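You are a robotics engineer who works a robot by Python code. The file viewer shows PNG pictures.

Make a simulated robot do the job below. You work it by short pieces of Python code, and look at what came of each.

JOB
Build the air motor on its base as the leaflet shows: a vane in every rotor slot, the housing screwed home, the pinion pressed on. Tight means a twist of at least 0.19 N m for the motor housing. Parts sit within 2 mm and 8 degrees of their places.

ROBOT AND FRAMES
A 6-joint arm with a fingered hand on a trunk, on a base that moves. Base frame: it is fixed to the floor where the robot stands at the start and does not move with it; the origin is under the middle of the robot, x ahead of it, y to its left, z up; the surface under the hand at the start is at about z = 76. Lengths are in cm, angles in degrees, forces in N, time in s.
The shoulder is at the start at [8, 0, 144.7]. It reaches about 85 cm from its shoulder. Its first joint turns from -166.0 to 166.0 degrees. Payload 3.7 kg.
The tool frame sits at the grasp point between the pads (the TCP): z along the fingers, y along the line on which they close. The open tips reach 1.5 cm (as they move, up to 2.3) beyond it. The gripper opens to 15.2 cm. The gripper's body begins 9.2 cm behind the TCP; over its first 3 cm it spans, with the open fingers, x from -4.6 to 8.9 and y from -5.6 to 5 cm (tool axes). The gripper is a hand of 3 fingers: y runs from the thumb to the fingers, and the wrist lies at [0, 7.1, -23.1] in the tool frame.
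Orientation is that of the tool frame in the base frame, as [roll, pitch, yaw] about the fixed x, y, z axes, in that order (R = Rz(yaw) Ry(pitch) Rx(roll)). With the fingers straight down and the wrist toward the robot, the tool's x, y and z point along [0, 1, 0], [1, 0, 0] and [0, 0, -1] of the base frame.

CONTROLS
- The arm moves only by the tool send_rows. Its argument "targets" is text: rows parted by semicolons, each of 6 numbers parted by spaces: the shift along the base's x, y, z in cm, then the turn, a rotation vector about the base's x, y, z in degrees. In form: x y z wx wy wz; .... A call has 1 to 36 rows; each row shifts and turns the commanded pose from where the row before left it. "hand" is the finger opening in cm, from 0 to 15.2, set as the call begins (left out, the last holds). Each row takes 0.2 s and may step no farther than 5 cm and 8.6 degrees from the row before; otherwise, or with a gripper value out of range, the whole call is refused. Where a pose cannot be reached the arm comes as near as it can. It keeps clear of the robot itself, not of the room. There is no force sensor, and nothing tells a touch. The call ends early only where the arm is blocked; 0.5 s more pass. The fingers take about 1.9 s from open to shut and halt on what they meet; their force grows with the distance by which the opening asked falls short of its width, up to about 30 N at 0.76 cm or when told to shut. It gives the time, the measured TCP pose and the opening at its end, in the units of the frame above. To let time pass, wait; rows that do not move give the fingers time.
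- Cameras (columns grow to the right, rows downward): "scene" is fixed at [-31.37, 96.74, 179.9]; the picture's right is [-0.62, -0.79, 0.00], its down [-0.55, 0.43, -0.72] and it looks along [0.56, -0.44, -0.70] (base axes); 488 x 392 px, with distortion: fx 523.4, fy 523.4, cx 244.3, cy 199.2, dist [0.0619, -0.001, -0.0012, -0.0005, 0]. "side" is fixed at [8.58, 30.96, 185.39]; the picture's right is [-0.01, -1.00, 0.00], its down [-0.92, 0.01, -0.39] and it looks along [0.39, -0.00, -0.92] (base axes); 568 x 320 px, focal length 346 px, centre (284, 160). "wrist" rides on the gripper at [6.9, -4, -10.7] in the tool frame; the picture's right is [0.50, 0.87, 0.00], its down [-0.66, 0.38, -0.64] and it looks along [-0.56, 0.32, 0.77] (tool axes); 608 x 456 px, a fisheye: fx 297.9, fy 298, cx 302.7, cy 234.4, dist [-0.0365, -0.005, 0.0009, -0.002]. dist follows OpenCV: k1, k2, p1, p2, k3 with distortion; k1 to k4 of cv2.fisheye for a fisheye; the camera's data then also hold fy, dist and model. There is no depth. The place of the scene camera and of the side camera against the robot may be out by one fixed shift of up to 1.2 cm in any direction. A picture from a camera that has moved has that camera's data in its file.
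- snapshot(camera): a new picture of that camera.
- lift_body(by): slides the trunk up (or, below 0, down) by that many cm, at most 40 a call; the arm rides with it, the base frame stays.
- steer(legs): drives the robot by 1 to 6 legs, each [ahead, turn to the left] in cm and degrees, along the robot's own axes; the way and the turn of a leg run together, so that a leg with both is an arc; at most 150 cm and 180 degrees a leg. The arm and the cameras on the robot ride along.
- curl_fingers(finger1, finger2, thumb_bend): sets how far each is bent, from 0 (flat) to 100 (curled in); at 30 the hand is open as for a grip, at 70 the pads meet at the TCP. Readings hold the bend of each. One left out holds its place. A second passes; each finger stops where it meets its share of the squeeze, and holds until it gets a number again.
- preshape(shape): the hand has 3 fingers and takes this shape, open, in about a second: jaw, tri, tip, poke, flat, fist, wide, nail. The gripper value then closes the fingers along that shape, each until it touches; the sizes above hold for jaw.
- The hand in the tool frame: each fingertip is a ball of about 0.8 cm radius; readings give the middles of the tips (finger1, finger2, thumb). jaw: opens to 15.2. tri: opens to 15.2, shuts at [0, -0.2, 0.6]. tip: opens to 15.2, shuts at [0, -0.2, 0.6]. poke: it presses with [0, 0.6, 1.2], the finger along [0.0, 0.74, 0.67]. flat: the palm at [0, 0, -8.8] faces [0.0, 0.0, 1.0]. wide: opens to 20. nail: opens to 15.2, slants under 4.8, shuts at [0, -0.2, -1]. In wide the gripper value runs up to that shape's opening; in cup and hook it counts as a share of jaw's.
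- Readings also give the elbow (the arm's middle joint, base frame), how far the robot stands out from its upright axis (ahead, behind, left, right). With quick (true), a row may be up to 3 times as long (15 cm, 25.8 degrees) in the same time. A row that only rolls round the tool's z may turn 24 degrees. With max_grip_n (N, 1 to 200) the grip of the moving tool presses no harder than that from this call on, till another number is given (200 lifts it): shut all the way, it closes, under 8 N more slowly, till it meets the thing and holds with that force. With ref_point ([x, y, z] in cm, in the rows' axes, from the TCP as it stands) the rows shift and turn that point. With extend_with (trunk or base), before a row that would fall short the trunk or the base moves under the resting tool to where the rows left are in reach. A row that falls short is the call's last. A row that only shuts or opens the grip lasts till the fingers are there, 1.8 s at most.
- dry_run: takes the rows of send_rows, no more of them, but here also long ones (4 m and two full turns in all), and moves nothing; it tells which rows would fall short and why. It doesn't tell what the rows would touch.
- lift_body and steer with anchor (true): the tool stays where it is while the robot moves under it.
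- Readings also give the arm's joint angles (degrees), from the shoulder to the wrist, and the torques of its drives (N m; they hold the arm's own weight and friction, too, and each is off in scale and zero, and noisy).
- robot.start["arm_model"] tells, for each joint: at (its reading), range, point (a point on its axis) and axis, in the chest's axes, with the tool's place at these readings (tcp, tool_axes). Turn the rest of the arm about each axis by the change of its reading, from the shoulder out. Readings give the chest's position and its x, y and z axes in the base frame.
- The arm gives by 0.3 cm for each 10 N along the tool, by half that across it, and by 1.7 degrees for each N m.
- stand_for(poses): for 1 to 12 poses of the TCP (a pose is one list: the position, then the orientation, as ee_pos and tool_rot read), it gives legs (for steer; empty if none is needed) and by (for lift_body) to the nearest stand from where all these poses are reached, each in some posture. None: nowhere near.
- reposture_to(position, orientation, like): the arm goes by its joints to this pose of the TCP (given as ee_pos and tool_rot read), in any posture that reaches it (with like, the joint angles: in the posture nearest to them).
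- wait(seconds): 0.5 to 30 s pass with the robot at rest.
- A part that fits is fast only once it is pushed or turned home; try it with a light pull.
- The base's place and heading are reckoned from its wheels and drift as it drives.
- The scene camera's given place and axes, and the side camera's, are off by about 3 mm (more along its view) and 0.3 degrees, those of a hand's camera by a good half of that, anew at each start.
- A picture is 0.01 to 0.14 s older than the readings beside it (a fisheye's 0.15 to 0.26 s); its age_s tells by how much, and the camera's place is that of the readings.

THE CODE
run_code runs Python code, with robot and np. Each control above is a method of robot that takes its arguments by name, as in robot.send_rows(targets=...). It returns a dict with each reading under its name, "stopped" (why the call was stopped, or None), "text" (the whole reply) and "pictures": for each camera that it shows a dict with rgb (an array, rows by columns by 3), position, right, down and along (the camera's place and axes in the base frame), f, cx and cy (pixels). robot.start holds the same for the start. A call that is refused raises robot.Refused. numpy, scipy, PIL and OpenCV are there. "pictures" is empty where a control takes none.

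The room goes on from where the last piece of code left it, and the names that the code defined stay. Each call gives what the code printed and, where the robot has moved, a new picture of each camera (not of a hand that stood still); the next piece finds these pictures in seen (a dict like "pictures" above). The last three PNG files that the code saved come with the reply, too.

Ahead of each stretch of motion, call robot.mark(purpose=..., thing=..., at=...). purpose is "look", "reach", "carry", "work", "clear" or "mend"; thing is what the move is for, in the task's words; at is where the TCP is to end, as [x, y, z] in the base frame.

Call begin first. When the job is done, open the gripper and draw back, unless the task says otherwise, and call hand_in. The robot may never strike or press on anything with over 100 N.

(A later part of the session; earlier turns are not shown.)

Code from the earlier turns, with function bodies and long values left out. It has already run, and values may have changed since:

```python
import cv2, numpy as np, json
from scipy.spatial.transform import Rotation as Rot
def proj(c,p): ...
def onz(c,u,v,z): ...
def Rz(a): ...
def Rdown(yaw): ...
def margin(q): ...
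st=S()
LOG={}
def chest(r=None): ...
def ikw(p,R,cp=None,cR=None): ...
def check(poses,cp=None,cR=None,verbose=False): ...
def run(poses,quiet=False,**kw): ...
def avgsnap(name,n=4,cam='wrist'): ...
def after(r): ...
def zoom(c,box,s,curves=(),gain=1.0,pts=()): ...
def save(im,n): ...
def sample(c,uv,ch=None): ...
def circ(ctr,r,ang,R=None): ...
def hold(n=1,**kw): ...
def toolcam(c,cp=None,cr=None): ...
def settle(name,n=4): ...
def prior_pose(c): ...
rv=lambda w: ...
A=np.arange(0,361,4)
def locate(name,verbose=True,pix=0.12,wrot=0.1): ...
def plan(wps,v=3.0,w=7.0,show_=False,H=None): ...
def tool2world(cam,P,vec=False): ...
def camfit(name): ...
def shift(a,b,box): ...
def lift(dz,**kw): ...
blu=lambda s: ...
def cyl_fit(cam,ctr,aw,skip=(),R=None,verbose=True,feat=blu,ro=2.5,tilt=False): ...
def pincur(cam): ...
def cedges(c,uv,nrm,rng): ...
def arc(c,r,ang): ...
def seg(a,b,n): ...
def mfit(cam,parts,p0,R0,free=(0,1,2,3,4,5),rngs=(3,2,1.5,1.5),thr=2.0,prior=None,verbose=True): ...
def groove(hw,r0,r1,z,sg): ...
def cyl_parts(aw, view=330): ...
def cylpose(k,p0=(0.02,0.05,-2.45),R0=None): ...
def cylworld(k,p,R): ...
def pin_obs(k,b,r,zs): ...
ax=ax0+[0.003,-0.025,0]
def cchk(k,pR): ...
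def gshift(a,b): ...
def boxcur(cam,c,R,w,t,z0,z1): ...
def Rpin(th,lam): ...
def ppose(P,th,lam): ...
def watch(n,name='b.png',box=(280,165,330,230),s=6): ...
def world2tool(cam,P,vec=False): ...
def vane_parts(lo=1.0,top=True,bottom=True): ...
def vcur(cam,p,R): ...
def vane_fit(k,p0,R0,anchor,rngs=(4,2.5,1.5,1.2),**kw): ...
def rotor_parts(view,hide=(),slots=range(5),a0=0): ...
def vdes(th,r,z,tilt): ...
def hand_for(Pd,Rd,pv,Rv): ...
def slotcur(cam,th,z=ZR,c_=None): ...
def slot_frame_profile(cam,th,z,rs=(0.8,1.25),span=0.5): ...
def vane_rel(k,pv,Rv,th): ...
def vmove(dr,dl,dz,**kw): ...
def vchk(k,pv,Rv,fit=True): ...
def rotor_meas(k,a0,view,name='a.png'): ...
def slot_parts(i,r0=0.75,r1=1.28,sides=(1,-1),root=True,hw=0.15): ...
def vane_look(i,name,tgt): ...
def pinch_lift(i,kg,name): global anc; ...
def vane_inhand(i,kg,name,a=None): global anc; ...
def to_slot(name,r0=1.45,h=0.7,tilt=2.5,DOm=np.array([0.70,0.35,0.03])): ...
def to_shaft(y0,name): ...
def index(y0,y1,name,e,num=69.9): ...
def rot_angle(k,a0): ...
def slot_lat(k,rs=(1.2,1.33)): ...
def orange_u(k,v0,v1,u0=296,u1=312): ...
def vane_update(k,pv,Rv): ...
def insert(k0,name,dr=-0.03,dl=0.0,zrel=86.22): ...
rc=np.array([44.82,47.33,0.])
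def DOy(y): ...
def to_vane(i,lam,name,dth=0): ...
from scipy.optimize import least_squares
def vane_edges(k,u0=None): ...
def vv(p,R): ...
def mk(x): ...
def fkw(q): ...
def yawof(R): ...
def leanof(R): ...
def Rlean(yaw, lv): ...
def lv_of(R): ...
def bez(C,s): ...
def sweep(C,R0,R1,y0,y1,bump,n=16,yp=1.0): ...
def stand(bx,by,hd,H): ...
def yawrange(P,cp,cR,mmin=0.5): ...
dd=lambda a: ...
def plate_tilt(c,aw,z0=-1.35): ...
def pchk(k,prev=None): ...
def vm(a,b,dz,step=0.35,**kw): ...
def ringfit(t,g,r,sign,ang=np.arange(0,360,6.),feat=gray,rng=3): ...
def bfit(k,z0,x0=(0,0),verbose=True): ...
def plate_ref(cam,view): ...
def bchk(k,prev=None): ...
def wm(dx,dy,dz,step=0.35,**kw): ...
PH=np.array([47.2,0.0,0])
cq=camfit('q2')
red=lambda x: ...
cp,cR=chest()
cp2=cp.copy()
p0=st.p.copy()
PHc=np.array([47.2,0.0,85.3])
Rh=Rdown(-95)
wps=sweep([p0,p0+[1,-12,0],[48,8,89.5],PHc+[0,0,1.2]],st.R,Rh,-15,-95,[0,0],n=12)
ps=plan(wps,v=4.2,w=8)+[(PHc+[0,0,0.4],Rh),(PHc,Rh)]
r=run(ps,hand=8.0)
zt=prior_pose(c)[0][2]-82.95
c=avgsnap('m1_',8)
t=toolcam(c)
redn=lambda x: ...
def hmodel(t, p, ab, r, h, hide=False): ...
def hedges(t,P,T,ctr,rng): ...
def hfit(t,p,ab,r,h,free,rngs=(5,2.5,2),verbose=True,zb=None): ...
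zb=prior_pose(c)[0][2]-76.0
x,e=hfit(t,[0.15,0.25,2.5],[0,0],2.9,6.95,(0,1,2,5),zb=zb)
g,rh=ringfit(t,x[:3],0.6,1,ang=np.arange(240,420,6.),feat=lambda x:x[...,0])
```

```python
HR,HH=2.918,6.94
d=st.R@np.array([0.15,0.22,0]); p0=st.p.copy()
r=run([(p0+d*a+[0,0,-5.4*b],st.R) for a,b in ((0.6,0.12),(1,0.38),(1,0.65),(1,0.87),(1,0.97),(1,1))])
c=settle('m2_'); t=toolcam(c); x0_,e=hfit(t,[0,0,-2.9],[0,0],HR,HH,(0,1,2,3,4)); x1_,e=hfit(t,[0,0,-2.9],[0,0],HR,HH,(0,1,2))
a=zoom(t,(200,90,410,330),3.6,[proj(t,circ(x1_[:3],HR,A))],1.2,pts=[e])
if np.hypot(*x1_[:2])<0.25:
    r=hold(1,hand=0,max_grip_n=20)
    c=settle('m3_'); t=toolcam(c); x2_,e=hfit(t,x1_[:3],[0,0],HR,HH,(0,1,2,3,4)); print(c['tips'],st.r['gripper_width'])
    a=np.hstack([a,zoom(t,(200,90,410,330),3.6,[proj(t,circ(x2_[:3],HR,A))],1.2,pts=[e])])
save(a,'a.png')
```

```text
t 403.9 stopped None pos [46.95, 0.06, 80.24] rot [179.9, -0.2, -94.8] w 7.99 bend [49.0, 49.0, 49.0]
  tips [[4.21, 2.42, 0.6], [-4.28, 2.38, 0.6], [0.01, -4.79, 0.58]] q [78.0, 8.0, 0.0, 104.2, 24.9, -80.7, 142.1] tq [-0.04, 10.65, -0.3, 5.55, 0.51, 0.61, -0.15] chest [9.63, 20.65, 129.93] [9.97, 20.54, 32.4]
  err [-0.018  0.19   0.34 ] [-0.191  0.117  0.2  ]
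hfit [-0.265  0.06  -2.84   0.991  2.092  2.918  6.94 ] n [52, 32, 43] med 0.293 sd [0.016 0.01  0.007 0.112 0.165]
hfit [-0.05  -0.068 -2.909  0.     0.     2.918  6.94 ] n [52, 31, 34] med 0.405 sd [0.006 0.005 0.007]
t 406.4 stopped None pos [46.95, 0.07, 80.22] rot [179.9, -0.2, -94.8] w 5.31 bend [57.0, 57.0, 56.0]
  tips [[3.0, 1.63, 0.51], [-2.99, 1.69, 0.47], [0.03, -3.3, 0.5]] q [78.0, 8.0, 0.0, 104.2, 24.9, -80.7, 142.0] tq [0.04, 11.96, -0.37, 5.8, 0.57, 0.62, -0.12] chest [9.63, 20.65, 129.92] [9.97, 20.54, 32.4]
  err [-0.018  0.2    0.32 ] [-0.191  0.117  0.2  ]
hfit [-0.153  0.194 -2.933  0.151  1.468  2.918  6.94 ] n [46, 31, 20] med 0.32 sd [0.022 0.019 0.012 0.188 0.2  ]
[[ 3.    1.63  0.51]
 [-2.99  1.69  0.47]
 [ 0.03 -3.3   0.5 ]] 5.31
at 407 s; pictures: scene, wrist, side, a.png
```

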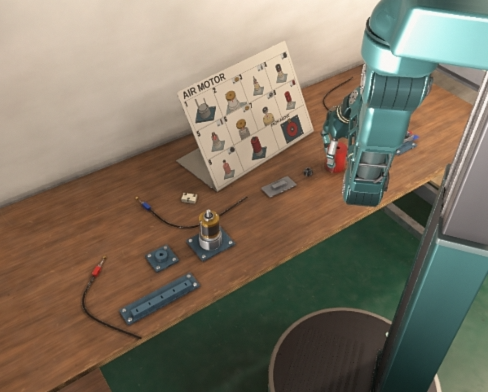

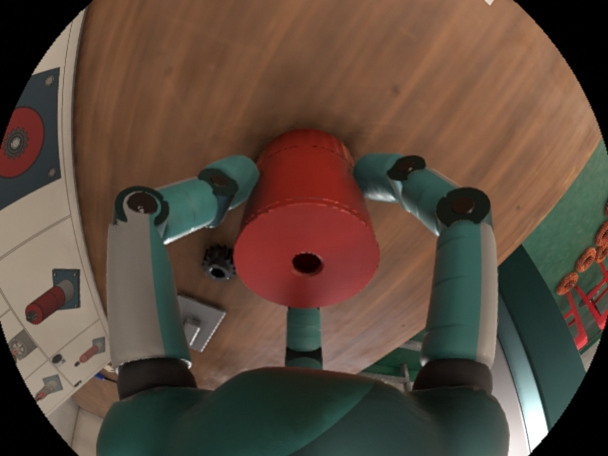

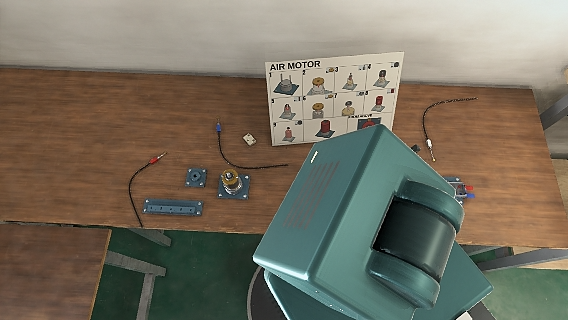

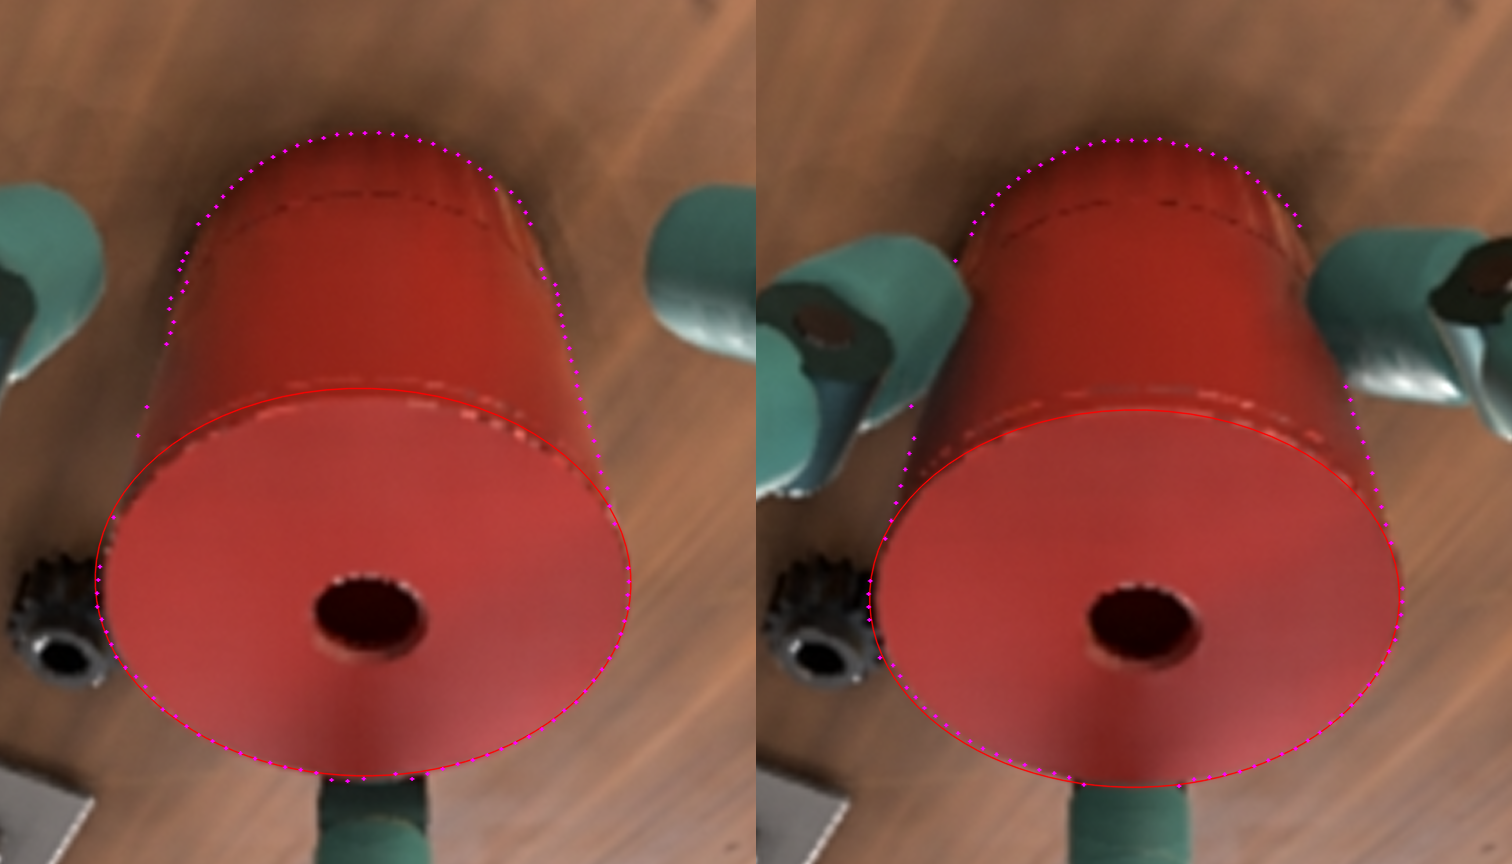

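```python
c=avgsnap('m3_',8)
def hb(t,z,x0=(0,0),rl=2.95,fixr=False,span=62):
    g=np.array([x0[0],x0[1],z],float)
    for rng in (4,2,1.5):
        ang=np.arange(-span,span+1,3.)-30; ar=np.radians(ang)
        P=g+rl*np.c_[np.cos(ar),np.sin(ar),0*ar]; T=np.c_[-np.sin(ar),np.cos(ar),0*ar]
        e,n,ok=hedges(t,P,T,proj(t,g),rng); X=onz(t,e[ok,0],e[ok,1],z)[:,:2]
        s=least_squares(lambda p:np.linalg.norm(X-p[:2],axis=1)-(rl if fixr else p[2]),np.r_[g[:2],rl],loss='cauchy',f_scale=0.02); g[:2]=s.x[:2]; rl=rl if fixr else s.x[2]
    return g,rl,e[ok]
def htop(t,z,x0=(0,0)):
    g=np.array([x0[0],x0[1],z],float); rt=2.8
    for rng in (5,2,1.5):
        ang=np.r_[np.arange(62,138,3.),np.arange(164,240,3.)]; ar=np.radians(ang)
        P=g+rt*np.c_[np.cos(ar),np.sin(ar),0*ar]; T=np.c_[-np.sin(ar),np.cos(ar),0*ar]
        e,n,ok=hedges(t,P,T,proj(t,g),rng); X=onz(t,e[ok,0],e[ok,1],z)[:,:2]
        s=least_squares(lambda p:np.linalg.norm(X-p[:2],axis=1)-p[2],np.r_[g[:2],rt],loss='cauchy',f_scale=0.02); g[:2]=s.x[:2]; rt=s.x[2]
    gh,rh=ringfit(t,g,0.6,1,ang=np.arange(0,360,6.),feat=lambda x:x[...,0],rng=2)
    return g,rt,gh,rh
for k in ('m1_','m2_','m3_'):
    t=toolcam(LOG[k]); zz=prior_pose(LOG[k])[0][2]; print(k,zz,Rot.from_matrix(prior_pose(LOG[k])[1]@Rdown(yawof(LOG[k]['R'])).T).as_rotvec(degrees=True))
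    x0={'m1_':(0.15,0.25)}.get(k,(0,0))
    print('  bottom',hb(t,zz-76.0,x0)[:2],hb(t,zz-76.0,x0,2.95,True)[0])
    for H_ in (6.9,7.0,7.1): print('  top',H_,htop(t,zz-76.0-H_,x0))
```

```text
m1_ 85.4654286671443 [-0.217  0.153 -0.046]
  bottom (array([0.194, 0.206, 9.465]), np.float64(2.892399510141904)) [0.14  0.243 9.465]
  top 6.9 (array([0.126, 0.256, 2.565]), np.float64(2.9056284758796873), array([0.163, 0.261, 2.565]), np.float64(0.5525808678594298))
  top 7.0 (array([0.182, 0.219, 2.465]), np.float64(2.8906093559501573), array([0.214, 0.23 , 2.465]), np.float64(0.5485142258017827))
  top 7.1 (array([0.233, 0.188, 2.365]), np.float64(2.868977464255492), array([0.265, 0.198, 2.365]), np.float64(0.5444449494098664))
m2_ 80.22623638438942 [-0.23   0.109 -0.039]
  bottom (array([-0.114, -0.005,  4.226]), np.float64(2.9527968522799397)) [-0.111 -0.006  4.226]
  top 6.9 (array([-0.277,  0.071, -2.674]), np.float64(2.9851267278970415), array([-0.226,  0.084, -2.674]), np.float64(0.5750507715145401))
  top 7.0 (array([-0.188,  0.022, -2.774]), np.float64(2.9497150644565533), array([-0.139,  0.034, -2.774]), np.float64(0.5682051388450751))
  top 7.1 (array([-0.101, -0.025, -2.874]), np.float64(2.912550172657605), array([-0.051, -0.015, -2.874]), np.float64(0.5613590972104834))
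m3_ 80.19703710009088 [-0.226  0.114 -0.039]
  bottom (array([-0.128,  0.252,  4.197]), np.float64(2.9939349354355813)) [-0.089  0.226  4.197]
  top 6.9 (array([-0.488,  0.243, -2.703]), np.float64(2.780483640533748), array([-0.229,  0.299, -2.703]), np.float64(0.5767244482652079))
  top 7.0 (array([-0.273,  0.296, -2.803]), np.float64(2.8992844225074896), array([-0.252,  0.315, -2.803]), np.float64(0.6806896818642213))
  top 7.1 (array([-0.132,  0.23 , -2.903]), np.float64(2.903994692004011), array([-0.052,  0.195, -2.903]), np.float64(0.5628138170286423))
at 407 s; pictures: none, as the robot has not moved
```

```python
robot.mark(purpose='carry',thing='motor housing',at=[44.8,47.3,84.9])
r=lift(17.7)
Rm=Rdown(36); PM=rc+[0.1,0.22,93.25]-Rm@np.array([-0.09,0.22,0])
p0=st.p.copy()
wps=sweep([p0,p0+[-1,14,-2],PM+[0,-14,1.2],PM+[0,0,0.7]],st.R,Rm,-95,36,[0,0],n=14)
ps=plan(wps,v=3.6,w=8,show_=True)+[(PM+[0,0,0.25],Rm),(PM,Rm)]
assert check(ps)>1
r=run(ps)
c=settle('m4_'); cam=locate('m4_'); t=toolcam(c)
print('shifts hole',shift('m3_','m4_',(288,248,330,280)),'band',shift('m3_','m4_',(280,140,330,153)))
gb,rl,e=hb(t,4.2,(-0.09,0.22),2.95,True); gh,rh=ringfit(t,[-0.09,0.22,-2.85],0.57,1,feat=lambda x:x[...,0],rng=2); print(gb,gh,rh)
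print('bottom off',tool2world(cam,gb)-ax,'top off',tool2world(cam,gh)-ax)
save(zoom(cam,(240,60,370,200),7,[proj(cam,circ(ax+[0,0,85.53],2.5,A)),proj(t,circ(gb,2.95,A))],1.3,pts=[e]),'a.png')
```

```text
t 409.6 stopped None pos [47.07, 0.19, 97.82] rot [179.8, -0.2, -94.8] w 5.31 bend [57.0, 57.0, 56.0]
  tips [[3.0, 1.63, 0.51], [-2.99, 1.69, 0.47], [0.03, -3.3, 0.5]] q [77.9, 8.1, 0.0, 104.6, 24.8, -81.1, 142.4] tq [0.09, 12.74, -0.38, 5.96, 0.55, 0.48, -0.05] chest [9.64, 20.67, 147.35] [9.97, 20.54, 32.4]
rows 18 min margin 10.0 at 17 max joint step 5.9 last q [   4.67    12.029    0.      90.579   41.158 -104.953   91.895]
[46.887  1.027 97.444] -91 [ 77.703   7.238   0.    104.767  26.757 -81.78  139.514] 32.5
[46.707  3.631 97.103] -84 [ 75.819   5.072   0.    106.773  29.568 -84.23  134.565] 30.8
[46.527  6.338 96.779] -76 [ 73.464   3.003   0.    108.593  31.939 -86.602 130.078] 28.4
[46.349  9.146 96.475] -68 [ 70.569   1.056   0.    110.216  33.89  -88.812 126.068] 26.2
[46.174 12.028 96.188] -60 [ 67.115  -0.701   0.    111.581  35.462 -90.796 122.51 ] 24.2
[46.004 14.965 95.918] -53 [ 63.091  -2.208   0.    112.638  36.701 -92.514 119.391] 22.5
[45.84  17.944 95.664] -45 [ 58.505  -3.396   0.    113.345  37.655 -93.953 116.693] 21.0
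[45.682 20.952 95.425] -37 [ 53.403  -4.196   0.    113.653  38.379 -95.13  114.383] 19.9
[45.534 23.977 95.202] -29 [ 47.878  -4.54    0.    113.515  38.93  -96.095 112.397] 18.9
[45.397 27.001 94.997] -21 [ 42.069  -4.368   0.    112.884  39.367 -96.929 110.635] 18.1
[45.274 30.007 94.809] -14 [ 36.154  -3.65    0.    111.717  39.742 -97.724 108.958] 17.3
[45.163 32.981 94.635] -6 [ 30.304  -2.384   0.    109.985  40.09  -98.557 107.22 ] 16.4
[45.067 35.912 94.475] 2 [ 24.669  -0.596   0.    107.665  40.428 -99.488 105.278] 15.5
[44.988 38.785 94.33 ] 10 [  19.363    1.672    0.     104.746   40.75  -100.547  103.009] 14.5
[44.926 41.588 94.199] 18 [  14.454    4.364    0.     101.22    41.024 -101.737  100.314] 13.3
[44.886 44.29  94.084] 25 [  10.007    7.419    0.      97.099   41.203 -103.064   97.102] 11.9
[44.868 46.881 93.984] 33 [   6.003   10.779    0.      92.387   41.212 -104.476   93.333] 10.5
[44.863 47.781 93.95 ] 36 [   4.67    12.029    0.      90.579   41.158 -104.953   91.895] 10.0
t 414.1 stopped None pos [45.06, 47.97, 93.72] rot [179.9, -0.4, 36.1] w 5.31 bend [57.0, 57.0, 56.0]
  tips [[3.0, 1.63, 0.51], [-2.93, 1.75, 0.54], [0.03, -3.3, 0.5]] q [4.5, 11.9, 0.0, 90.1, 41.0, -104.2, 91.2] tq [0.58, 12.12, -0.25, 5.43, 0.99, 0.02, -0.06] chest [9.67, 20.75, 147.33] [9.97, 20.54, 32.4]
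  err [0.197 0.189 0.47 ] [ 0.155 -0.382  0.1  ]
m4_ n 6 rms 0.16 d [-0.037 -0.158 -0.026  0.028  0.012 -0.034] fit [44.868 47.553 93.569] fit-cmd [ 0.005 -0.227  0.319] sd [0.029 0.03  0.028]
shifts hole [-0.33 -0.6 ] band None
[-0.113  0.211  4.2  ] [-0.072  0.212 -2.85 ] 0.5707636513698525
bottom off [ 0.116  0.018 89.368] top off [ 0.114  0.007 96.419]
at 415 s; pictures: scene, wrist, side, a.png
```

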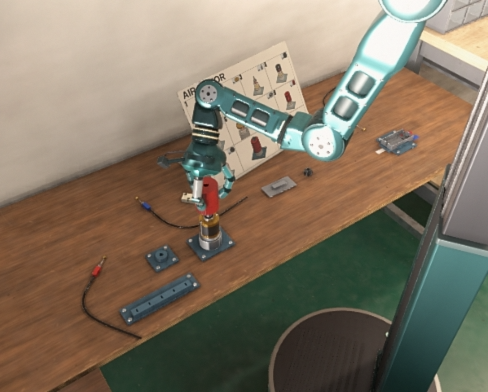

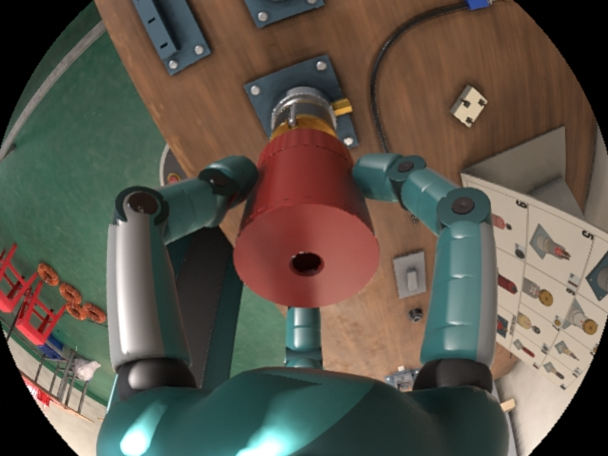

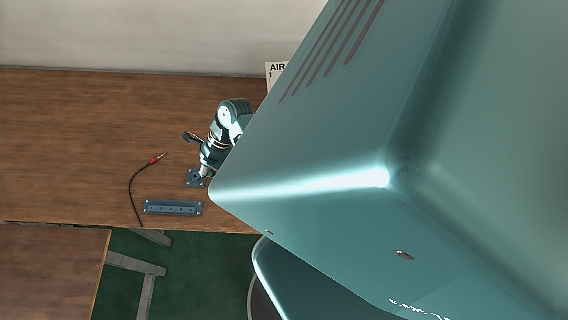

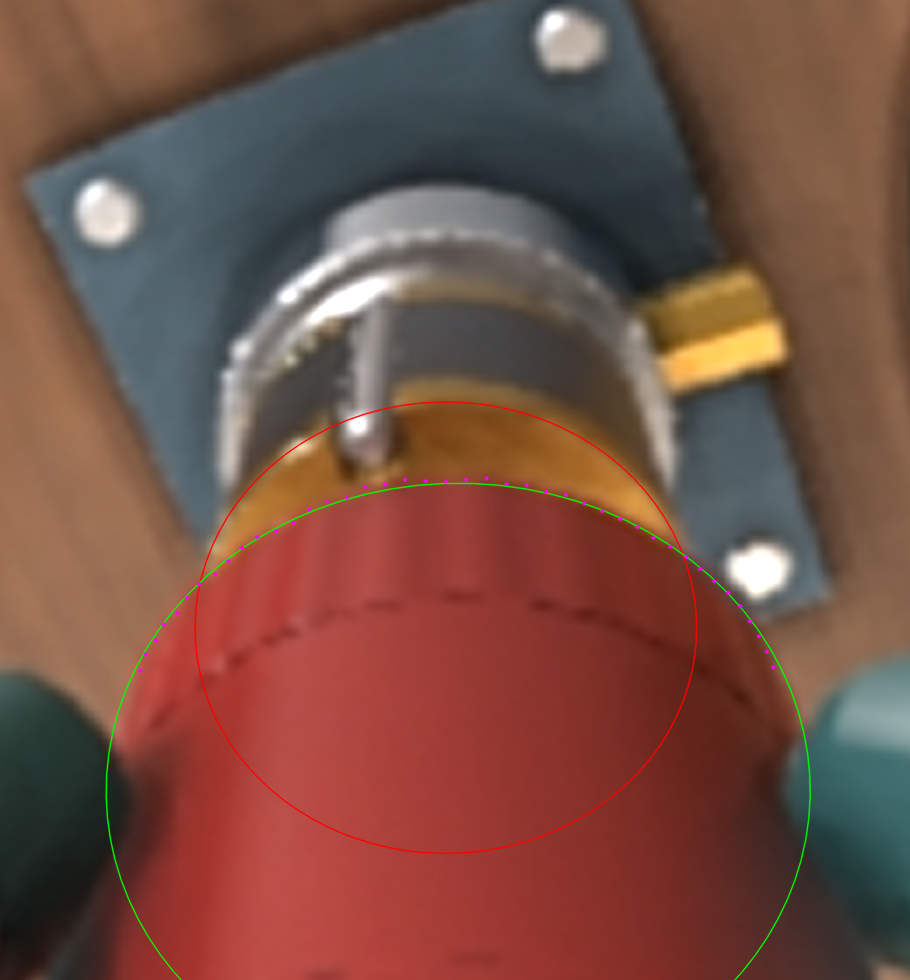

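```python
def hchk(k,zb=4.2,zt=-2.85):
    c=settle(k); cam=locate(k); t=toolcam(c)
    gb,rl,e=hb(t,zb,(-0.09,0.22),2.95,True); gh,rh=ringfit(t,[-0.09,0.22,zt],0.57,1,feat=lambda x:x[...,0],rng=2)
    ob=tool2world(cam,gb)-ax; ot=tool2world(cam,gh)-ax
    print('tool bottom',gb[:2],'top',gh[:2],'| bottom off',ob,'top off',ot,'tq',st.r['joint torques'],'tips',c['tips'].tolist())
    save(np.hstack([zoom(cam,(245,70,365,180),7,(),1.4),zoom(cam,(265,210,355,320),7,(),1.4)]),'a.png'); return ob
p0=st.p.copy(); d=np.array([-0.085,-0.01,0])
r=run([(p0+d*a+[0,0,-3.4*b],st.R) for a,b in ((0.7,0.15),(1,0.42),(1,0.68),(1,0.86),(1,0.96),(1,1))])
ob=hchk('m5_')
```

```text
t 416.3 stopped None pos [44.74, 47.98, 90.25] rot [-180.0, -0.4, 36.1] w 5.33 bend [57.0, 57.0, 56.0]
  tips [[3.0, 1.63, 0.51], [-2.93, 1.75, 0.54], [0.03, -3.3, 0.5]] q [4.3, 11.7, 0.0, 83.0, 40.1, -98.5, 86.6] tq [0.22, 12.71, -0.26, 5.4, 0.96, -0.06, -0.1] chest [9.63, 20.72, 147.33] [9.97, 20.54, 32.4]
  err [-0.038  0.209  0.4  ] [ 0.235 -0.323  0.1  ]
m5_ n 6 rms 0.16 d [ 0.035 -0.127 -0.095  0.08   0.02  -0.076] fit [44.732 47.621 90.106] fit-cmd [-0.046 -0.15   0.256] sd [0.023 0.025 0.022]
tool bottom [-0.036  0.224] top [-0.072  0.214] | bottom off [ 0.052  0.122 85.905] top off [-0.024  0.071 92.955] tq [0.06, 12.92, -0.35, 5.29, 0.97, -0.06, -0.11] tips [[3.0, 1.63, 0.51], [-2.93, 1.75, 0.54], [0.03, -3.3, 0.5]]
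at 417 s; pictures: scene, wrist, side, a.png
```

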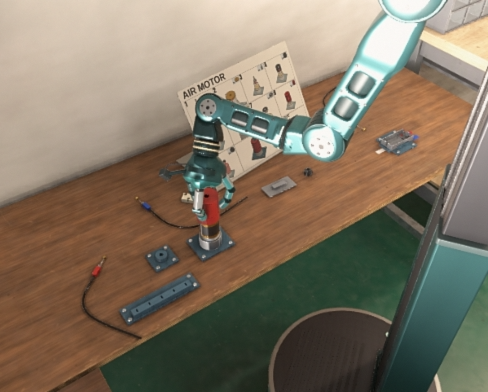

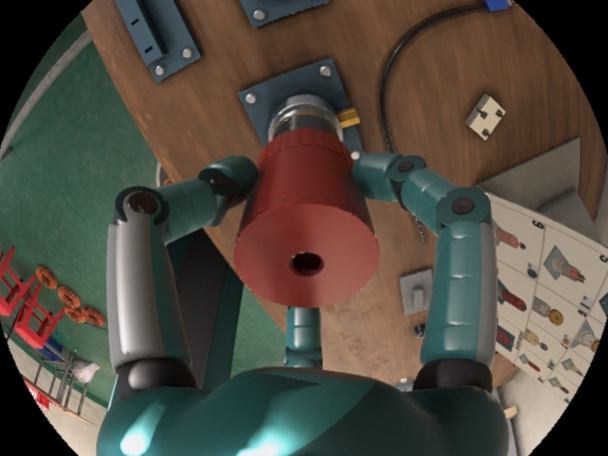

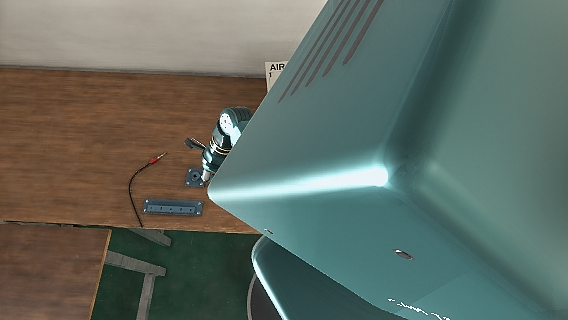

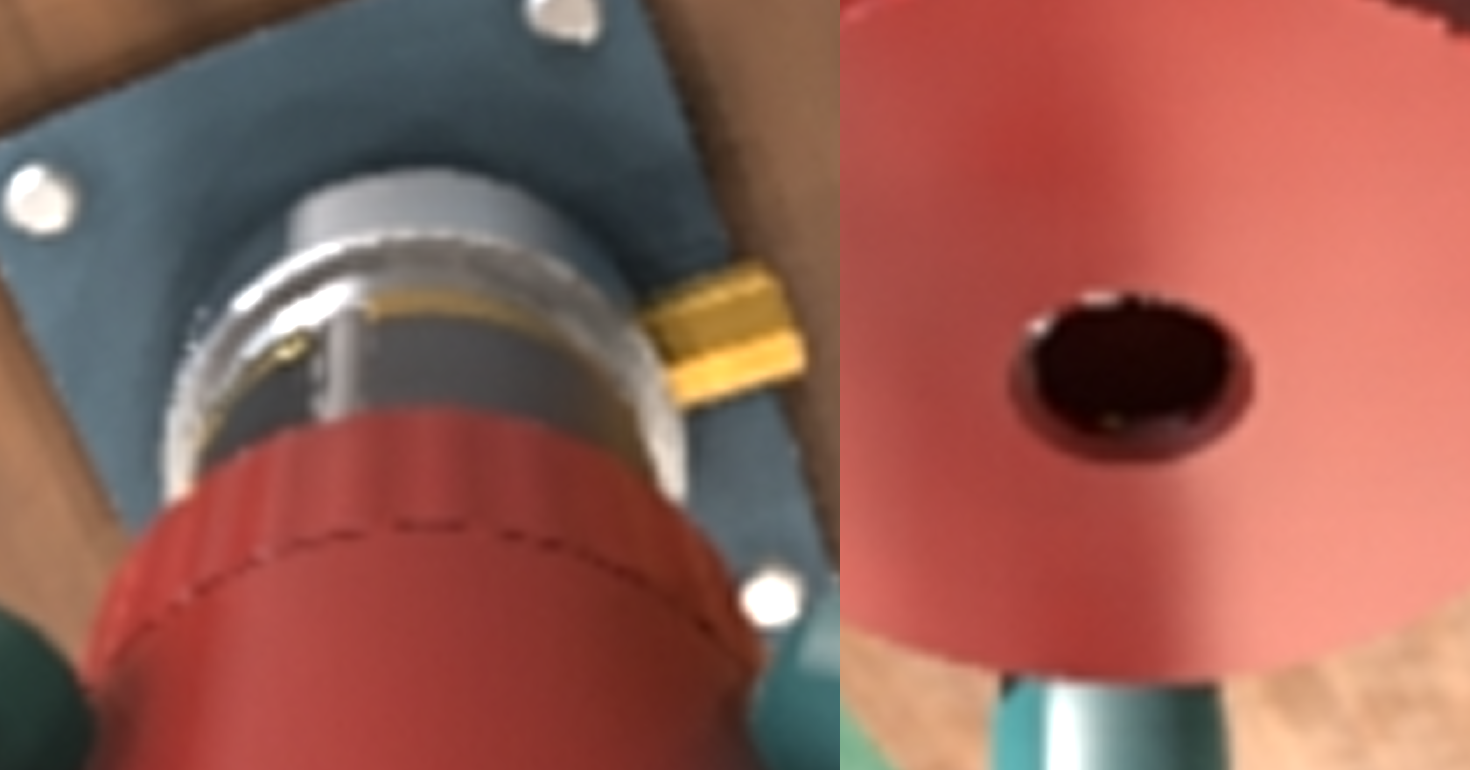

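```python
p0=st.p.copy(); d=np.array([0.0,-0.06,0])
r=run([(p0+d+[0,0,-z],st.R) for z in (0.1,0.35,0.6,0.9)])
ob=hchk('m6_'); print('shift hole',shift('m5_','m6_',(288,248,330,280)),'band',shift('m5_','m6_',(285,138,325,151)))
```

```text
t 418.1 stopped None pos [44.79, 48.18, 89.64] rot [179.8, -0.4, 36.1] w 5.32 bend [57.0, 57.0, 56.0]
  tips [[3.0, 1.63, 0.51], [-2.93, 1.75, 0.54], [0.03, -3.3, 0.5]] q [4.2, 12.0, 0.0, 81.1, 39.8, -97.3, 85.6] tq [0.01, 9.34, -0.31, 3.57, -0.09, 0.01, -0.15] chest [9.47, 20.66, 147.36] [9.97, 20.54, 32.4]
  err [0.012 0.469 0.69 ] [ 0.074 -0.441  0.099]
m6_ n 6 rms 0.15 d [ 0.111 -0.2   -0.019  0.079  0.022 -0.074] fit [44.799 47.689 89.518] fit-cmd [ 0.021 -0.022  0.568] sd [0.022 0.024 0.019]
tool bottom [-0.119  0.289] top [0.008 0.154] | bottom off [ 0.086  0.067 85.319] top off [ 0.076  0.25  92.369] tq [0.61, 9.18, -0.32, 3.62, 0.08, 0.09, -0.19] tips [[3.0, 1.63, 0.51], [-2.93, 1.75, 0.54], [0.03, -3.3, 0.5]]
shift hole [-0.53 -2.14] band [-0.01  0.  ]
at 419 s; pictures: scene, wrist, side, a.png
```

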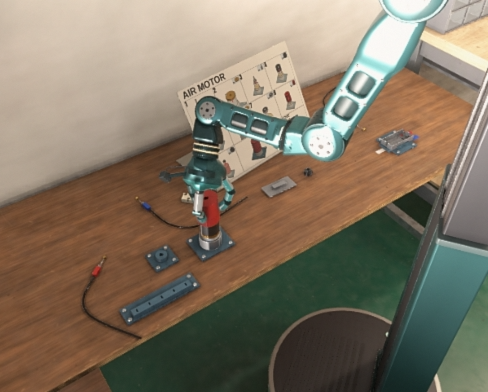

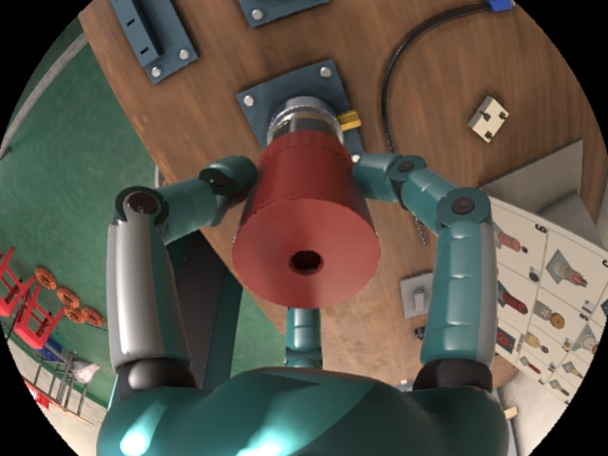

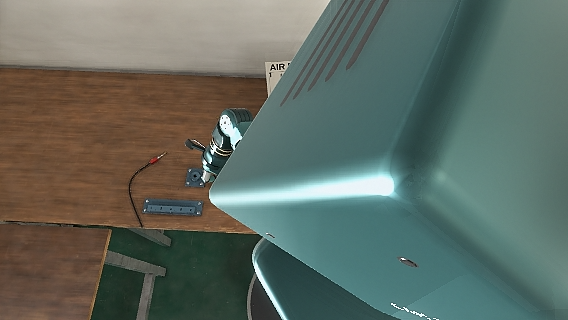

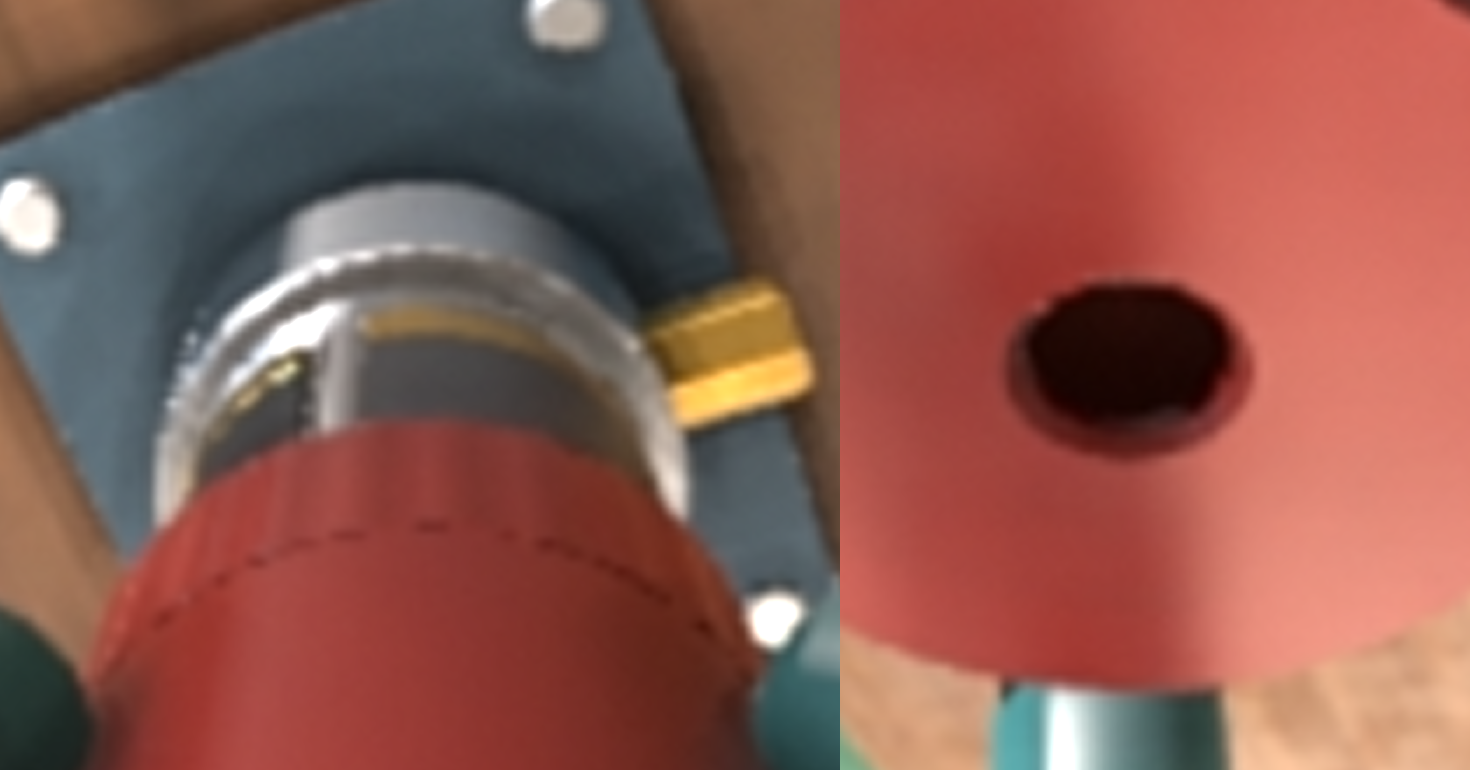

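```python
robot.mark(purpose='mend',thing='motor housing',at=[44.75,47.5,89.8])
p0=st.p.copy(); d=Rz(73)@[-0.11,0,0]
r=run([(p0+[0,0,0.35],st.R),(p0+d+[0,0,0.55],st.R)])
ob=hchk('m7_'); print('shift hole',shift('m5_','m7_',(288,248,330,280)),'band',shift('m5_','m7_',(285,138,325,151)))
```

```text
t 419.6 stopped None pos [44.83, 47.88, 89.66] rot [180.0, -0.4, 36.0] w 5.3 bend [57.0, 57.0, 56.0]
  tips [[3.0, 1.63, 0.51], [-2.93, 1.75, 0.54], [0.03, -3.3, 0.5]] q [4.5, 11.7, 0.0, 81.9, 40.0, -97.8, 85.7] tq [0.37, 12.05, -0.28, 5.19, 1.09, 0.04, -0.18] chest [9.57, 20.64, 147.41] [9.97, 20.54, 32.4]
  err [0.084 0.274 0.16 ] [ 0.235 -0.324 -0.   ]
m7_ n 6 rms 0.14 d [-0.01  -0.096 -0.082  0.026  0.015 -0.032] fit [44.755 47.505 89.651] fit-cmd [ 0.008 -0.1    0.151] sd [0.021 0.022 0.019]
tool bottom [-0.057  0.215] top [-0.056  0.198] | bottom off [ 0.051 -0.005 85.451] top off [ 0.003 -0.017 92.5  ] tq [0.04, 12.16, -0.36, 5.28, 0.96, -0.09, -0.11] tips [[3.0, 1.63, 0.51], [-2.93, 1.75, 0.54], [0.03, -3.3, 0.5]]
shift hole [-0.18 -0.38] band [-0.   -0.02]
at 420 s; pictures: scene, wrist, side, a.png
```

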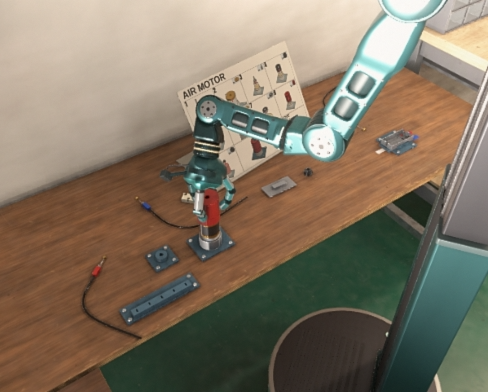

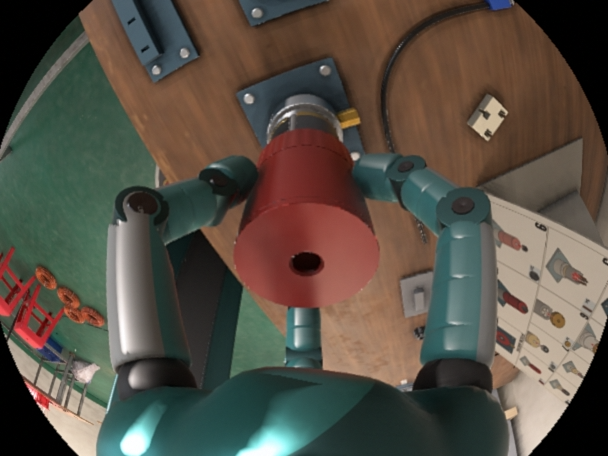

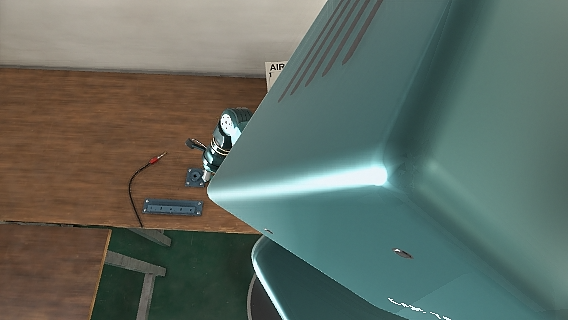

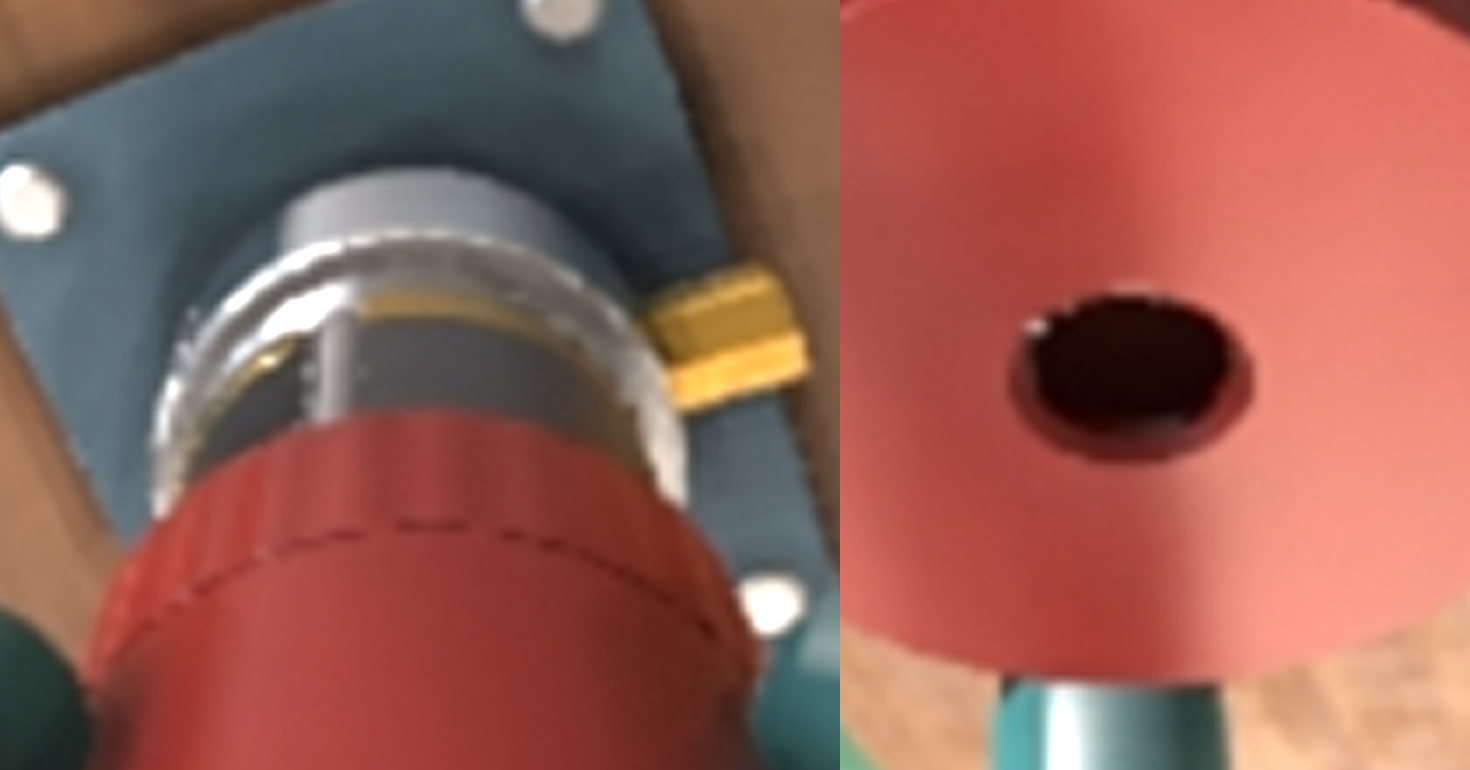

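```python
robot.mark(purpose='carry',thing='motor housing',at=[44.8,47.3,84.9])
p0=st.p.copy()
r=run([(p0+[-0.02,-0.02,-z],st.R) for z in (0.15,0.3,0.45)])
ob=hchk('m8_'); print('shift hole',shift('m5_','m8_',(288,248,330,280)))
```

```text
t 421.2 stopped None pos [44.7, 47.76, 89.29] rot [179.9, -0.3, 36.1] w 5.34 bend [57.0, 57.0, 56.0]
  tips [[3.0, 1.63, 0.51], [-2.93, 1.75, 0.54], [0.03, -3.3, 0.5]] q [4.5, 11.8, 0.0, 80.9, 39.8, -97.1, 85.2] tq [-0.87, 14.04, -0.18, 5.31, 1.21, 0.31, -0.31] chest [9.57, 20.63, 147.42] [9.97, 20.54, 32.4]
  err [-0.026  0.174  0.24 ] [ 0.096 -0.301  0.1  ]
m8_ n 6 rms 0.12 d [ 0.121 -0.02  -0.019  0.056  0.072 -0.012] fit [44.775 47.507 89.263] fit-cmd [ 0.049 -0.079  0.213] sd [0.022 0.022 0.018]
tool bottom [-0.083  0.195] top [-0.045  0.188] | bottom off [ 0.036 -0.013 85.063] top off [ 0.029  0.005 92.113] tq [-0.37, 14.07, -0.3, 5.5, 1.39, 0.28, -0.32] tips [[3.0, 1.63, 0.51], [-2.93, 1.75, 0.54], [0.03, -3.3, 0.5]]
shift hole [-0.35 -0.82]
at 422 s; pictures: scene, wrist, side, a.png
```

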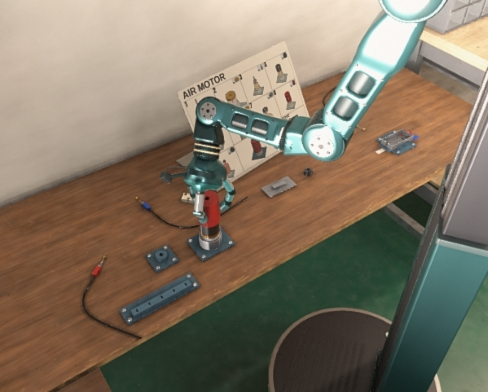

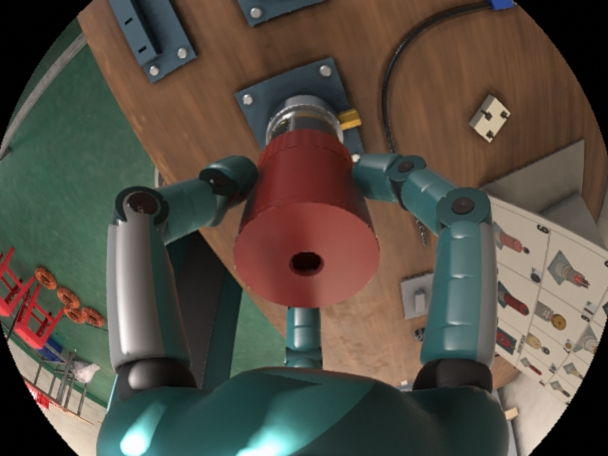

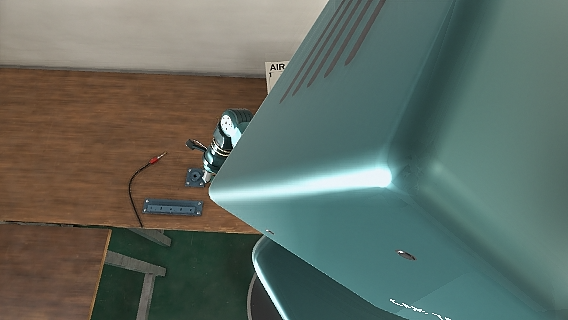

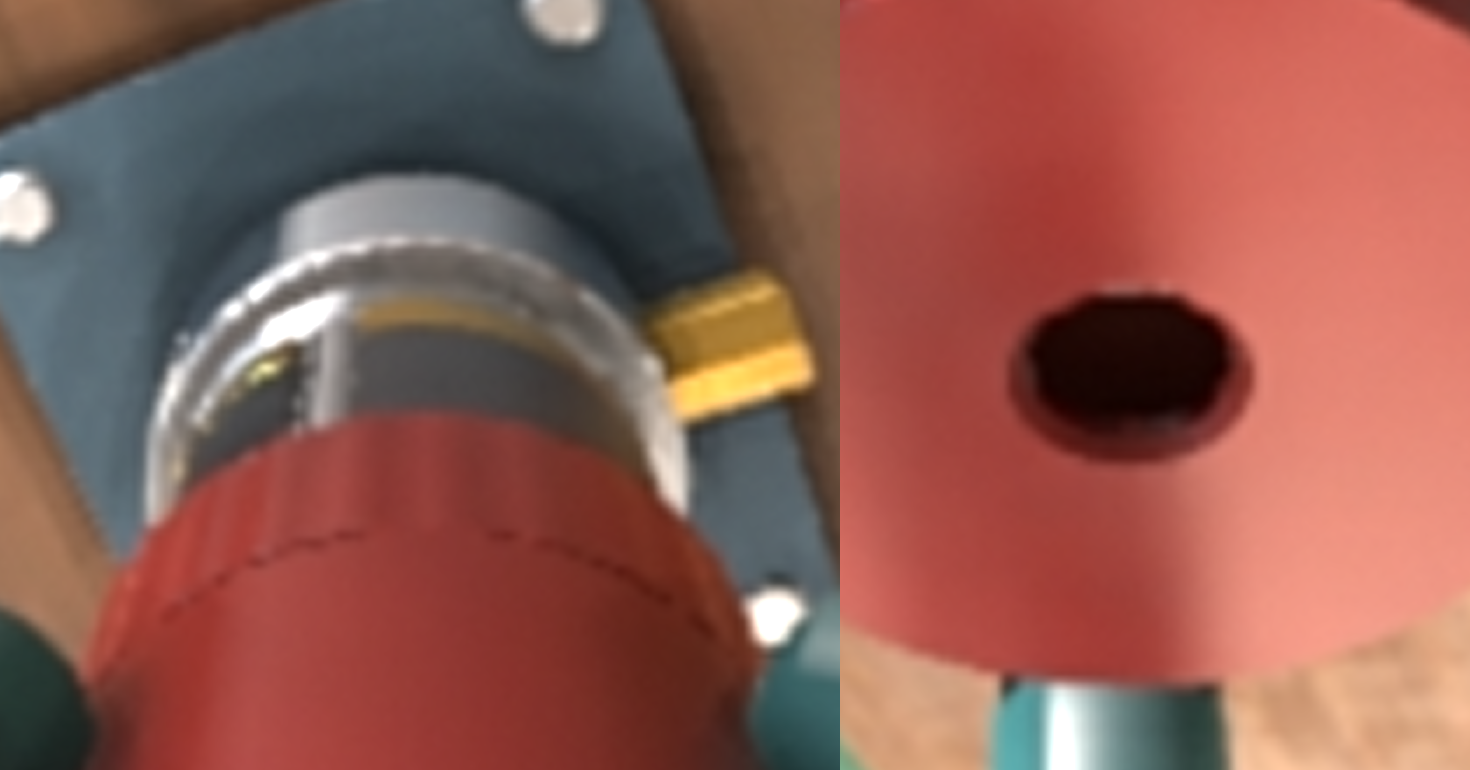

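```python
p0=st.p.copy(); d=Rz(60)@[-0.04,0,0]
r=run([(p0+d+[0,0,-z],st.R) for z in (0.2,0.55,1.0,1.5)])
c=avgsnap('m9a',1); print('shift hole',shift('m5_','m9a',(288,248,330,280)))
err=st.r['ee_pos'][2]-st.p[2]
if err<0.55:
    r=run([(p0+d+[0,0,-z],st.R) for z in (1.9,2.5,3.0,3.3)])
ob=hchk('m9_'); print('shift hole',shift('m5_','m9_',(288,248,330,280)))
```

```text
t 423.0 stopped None pos [44.68, 47.82, 87.98] rot [179.8, -0.6, 36.2] w 5.34 bend [57.0, 57.0, 56.0]
  tips [[3.0, 1.63, 0.51], [-2.93, 1.75, 0.54], [0.03, -3.3, 0.5]] q [4.4, 11.6, 0.0, 78.2, 39.6, -94.7, 83.2] tq [-0.58, 10.62, -0.29, 4.97, 1.31, -0.46, 0.06] chest [9.62, 20.63, 147.42] [9.97, 20.54, 32.4]
  err [-0.026  0.269  0.43 ] [ 0.192 -0.603  0.199]
shift hole [-0.64 -0.47]
t 424.3 stopped None pos [44.72, 47.8, 86.16] rot [179.8, -0.5, 36.2] w 5.34 bend [57.0, 57.0, 56.0]
  tips [[3.05, 1.73, 0.58], [-2.93, 1.75, 0.54], [0.03, -3.3, 0.5]] q [4.4, 12.3, 0.0, 73.1, 39.5, -91.4, 80.5] tq [-1.07, 11.41, -0.38, 5.17, 1.78, -0.36, -0.07] chest [9.6, 20.6, 147.42] [9.97, 20.54, 32.4]
  err [0.014 0.249 0.41 ] [ 0.133 -0.522  0.199]
m9_ n 5 rms 0.07 d [-0.025 -0.021  0.049 -0.003 -0.043 -0.145] fit [44.606 47.469 86.089] fit-cmd [-0.101 -0.082  0.339] sd [0.017 0.017 0.023]
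tool bottom [-0.092  0.253] top [-0.048  0.229] | bottom off [-0.094 -0.098 81.889] top off [-0.127 -0.071 88.939] tq [-1.12, 11.6, -0.36, 4.76, 1.8, -0.37, -0.04] tips [[3.04, 1.72, 0.5], [-2.93, 1.75, 0.54], [0.03, -3.3, 0.5]]
shift hole [ 0.78 -0.17]
at 425 s; pictures: scene, wrist, side, a.png
```

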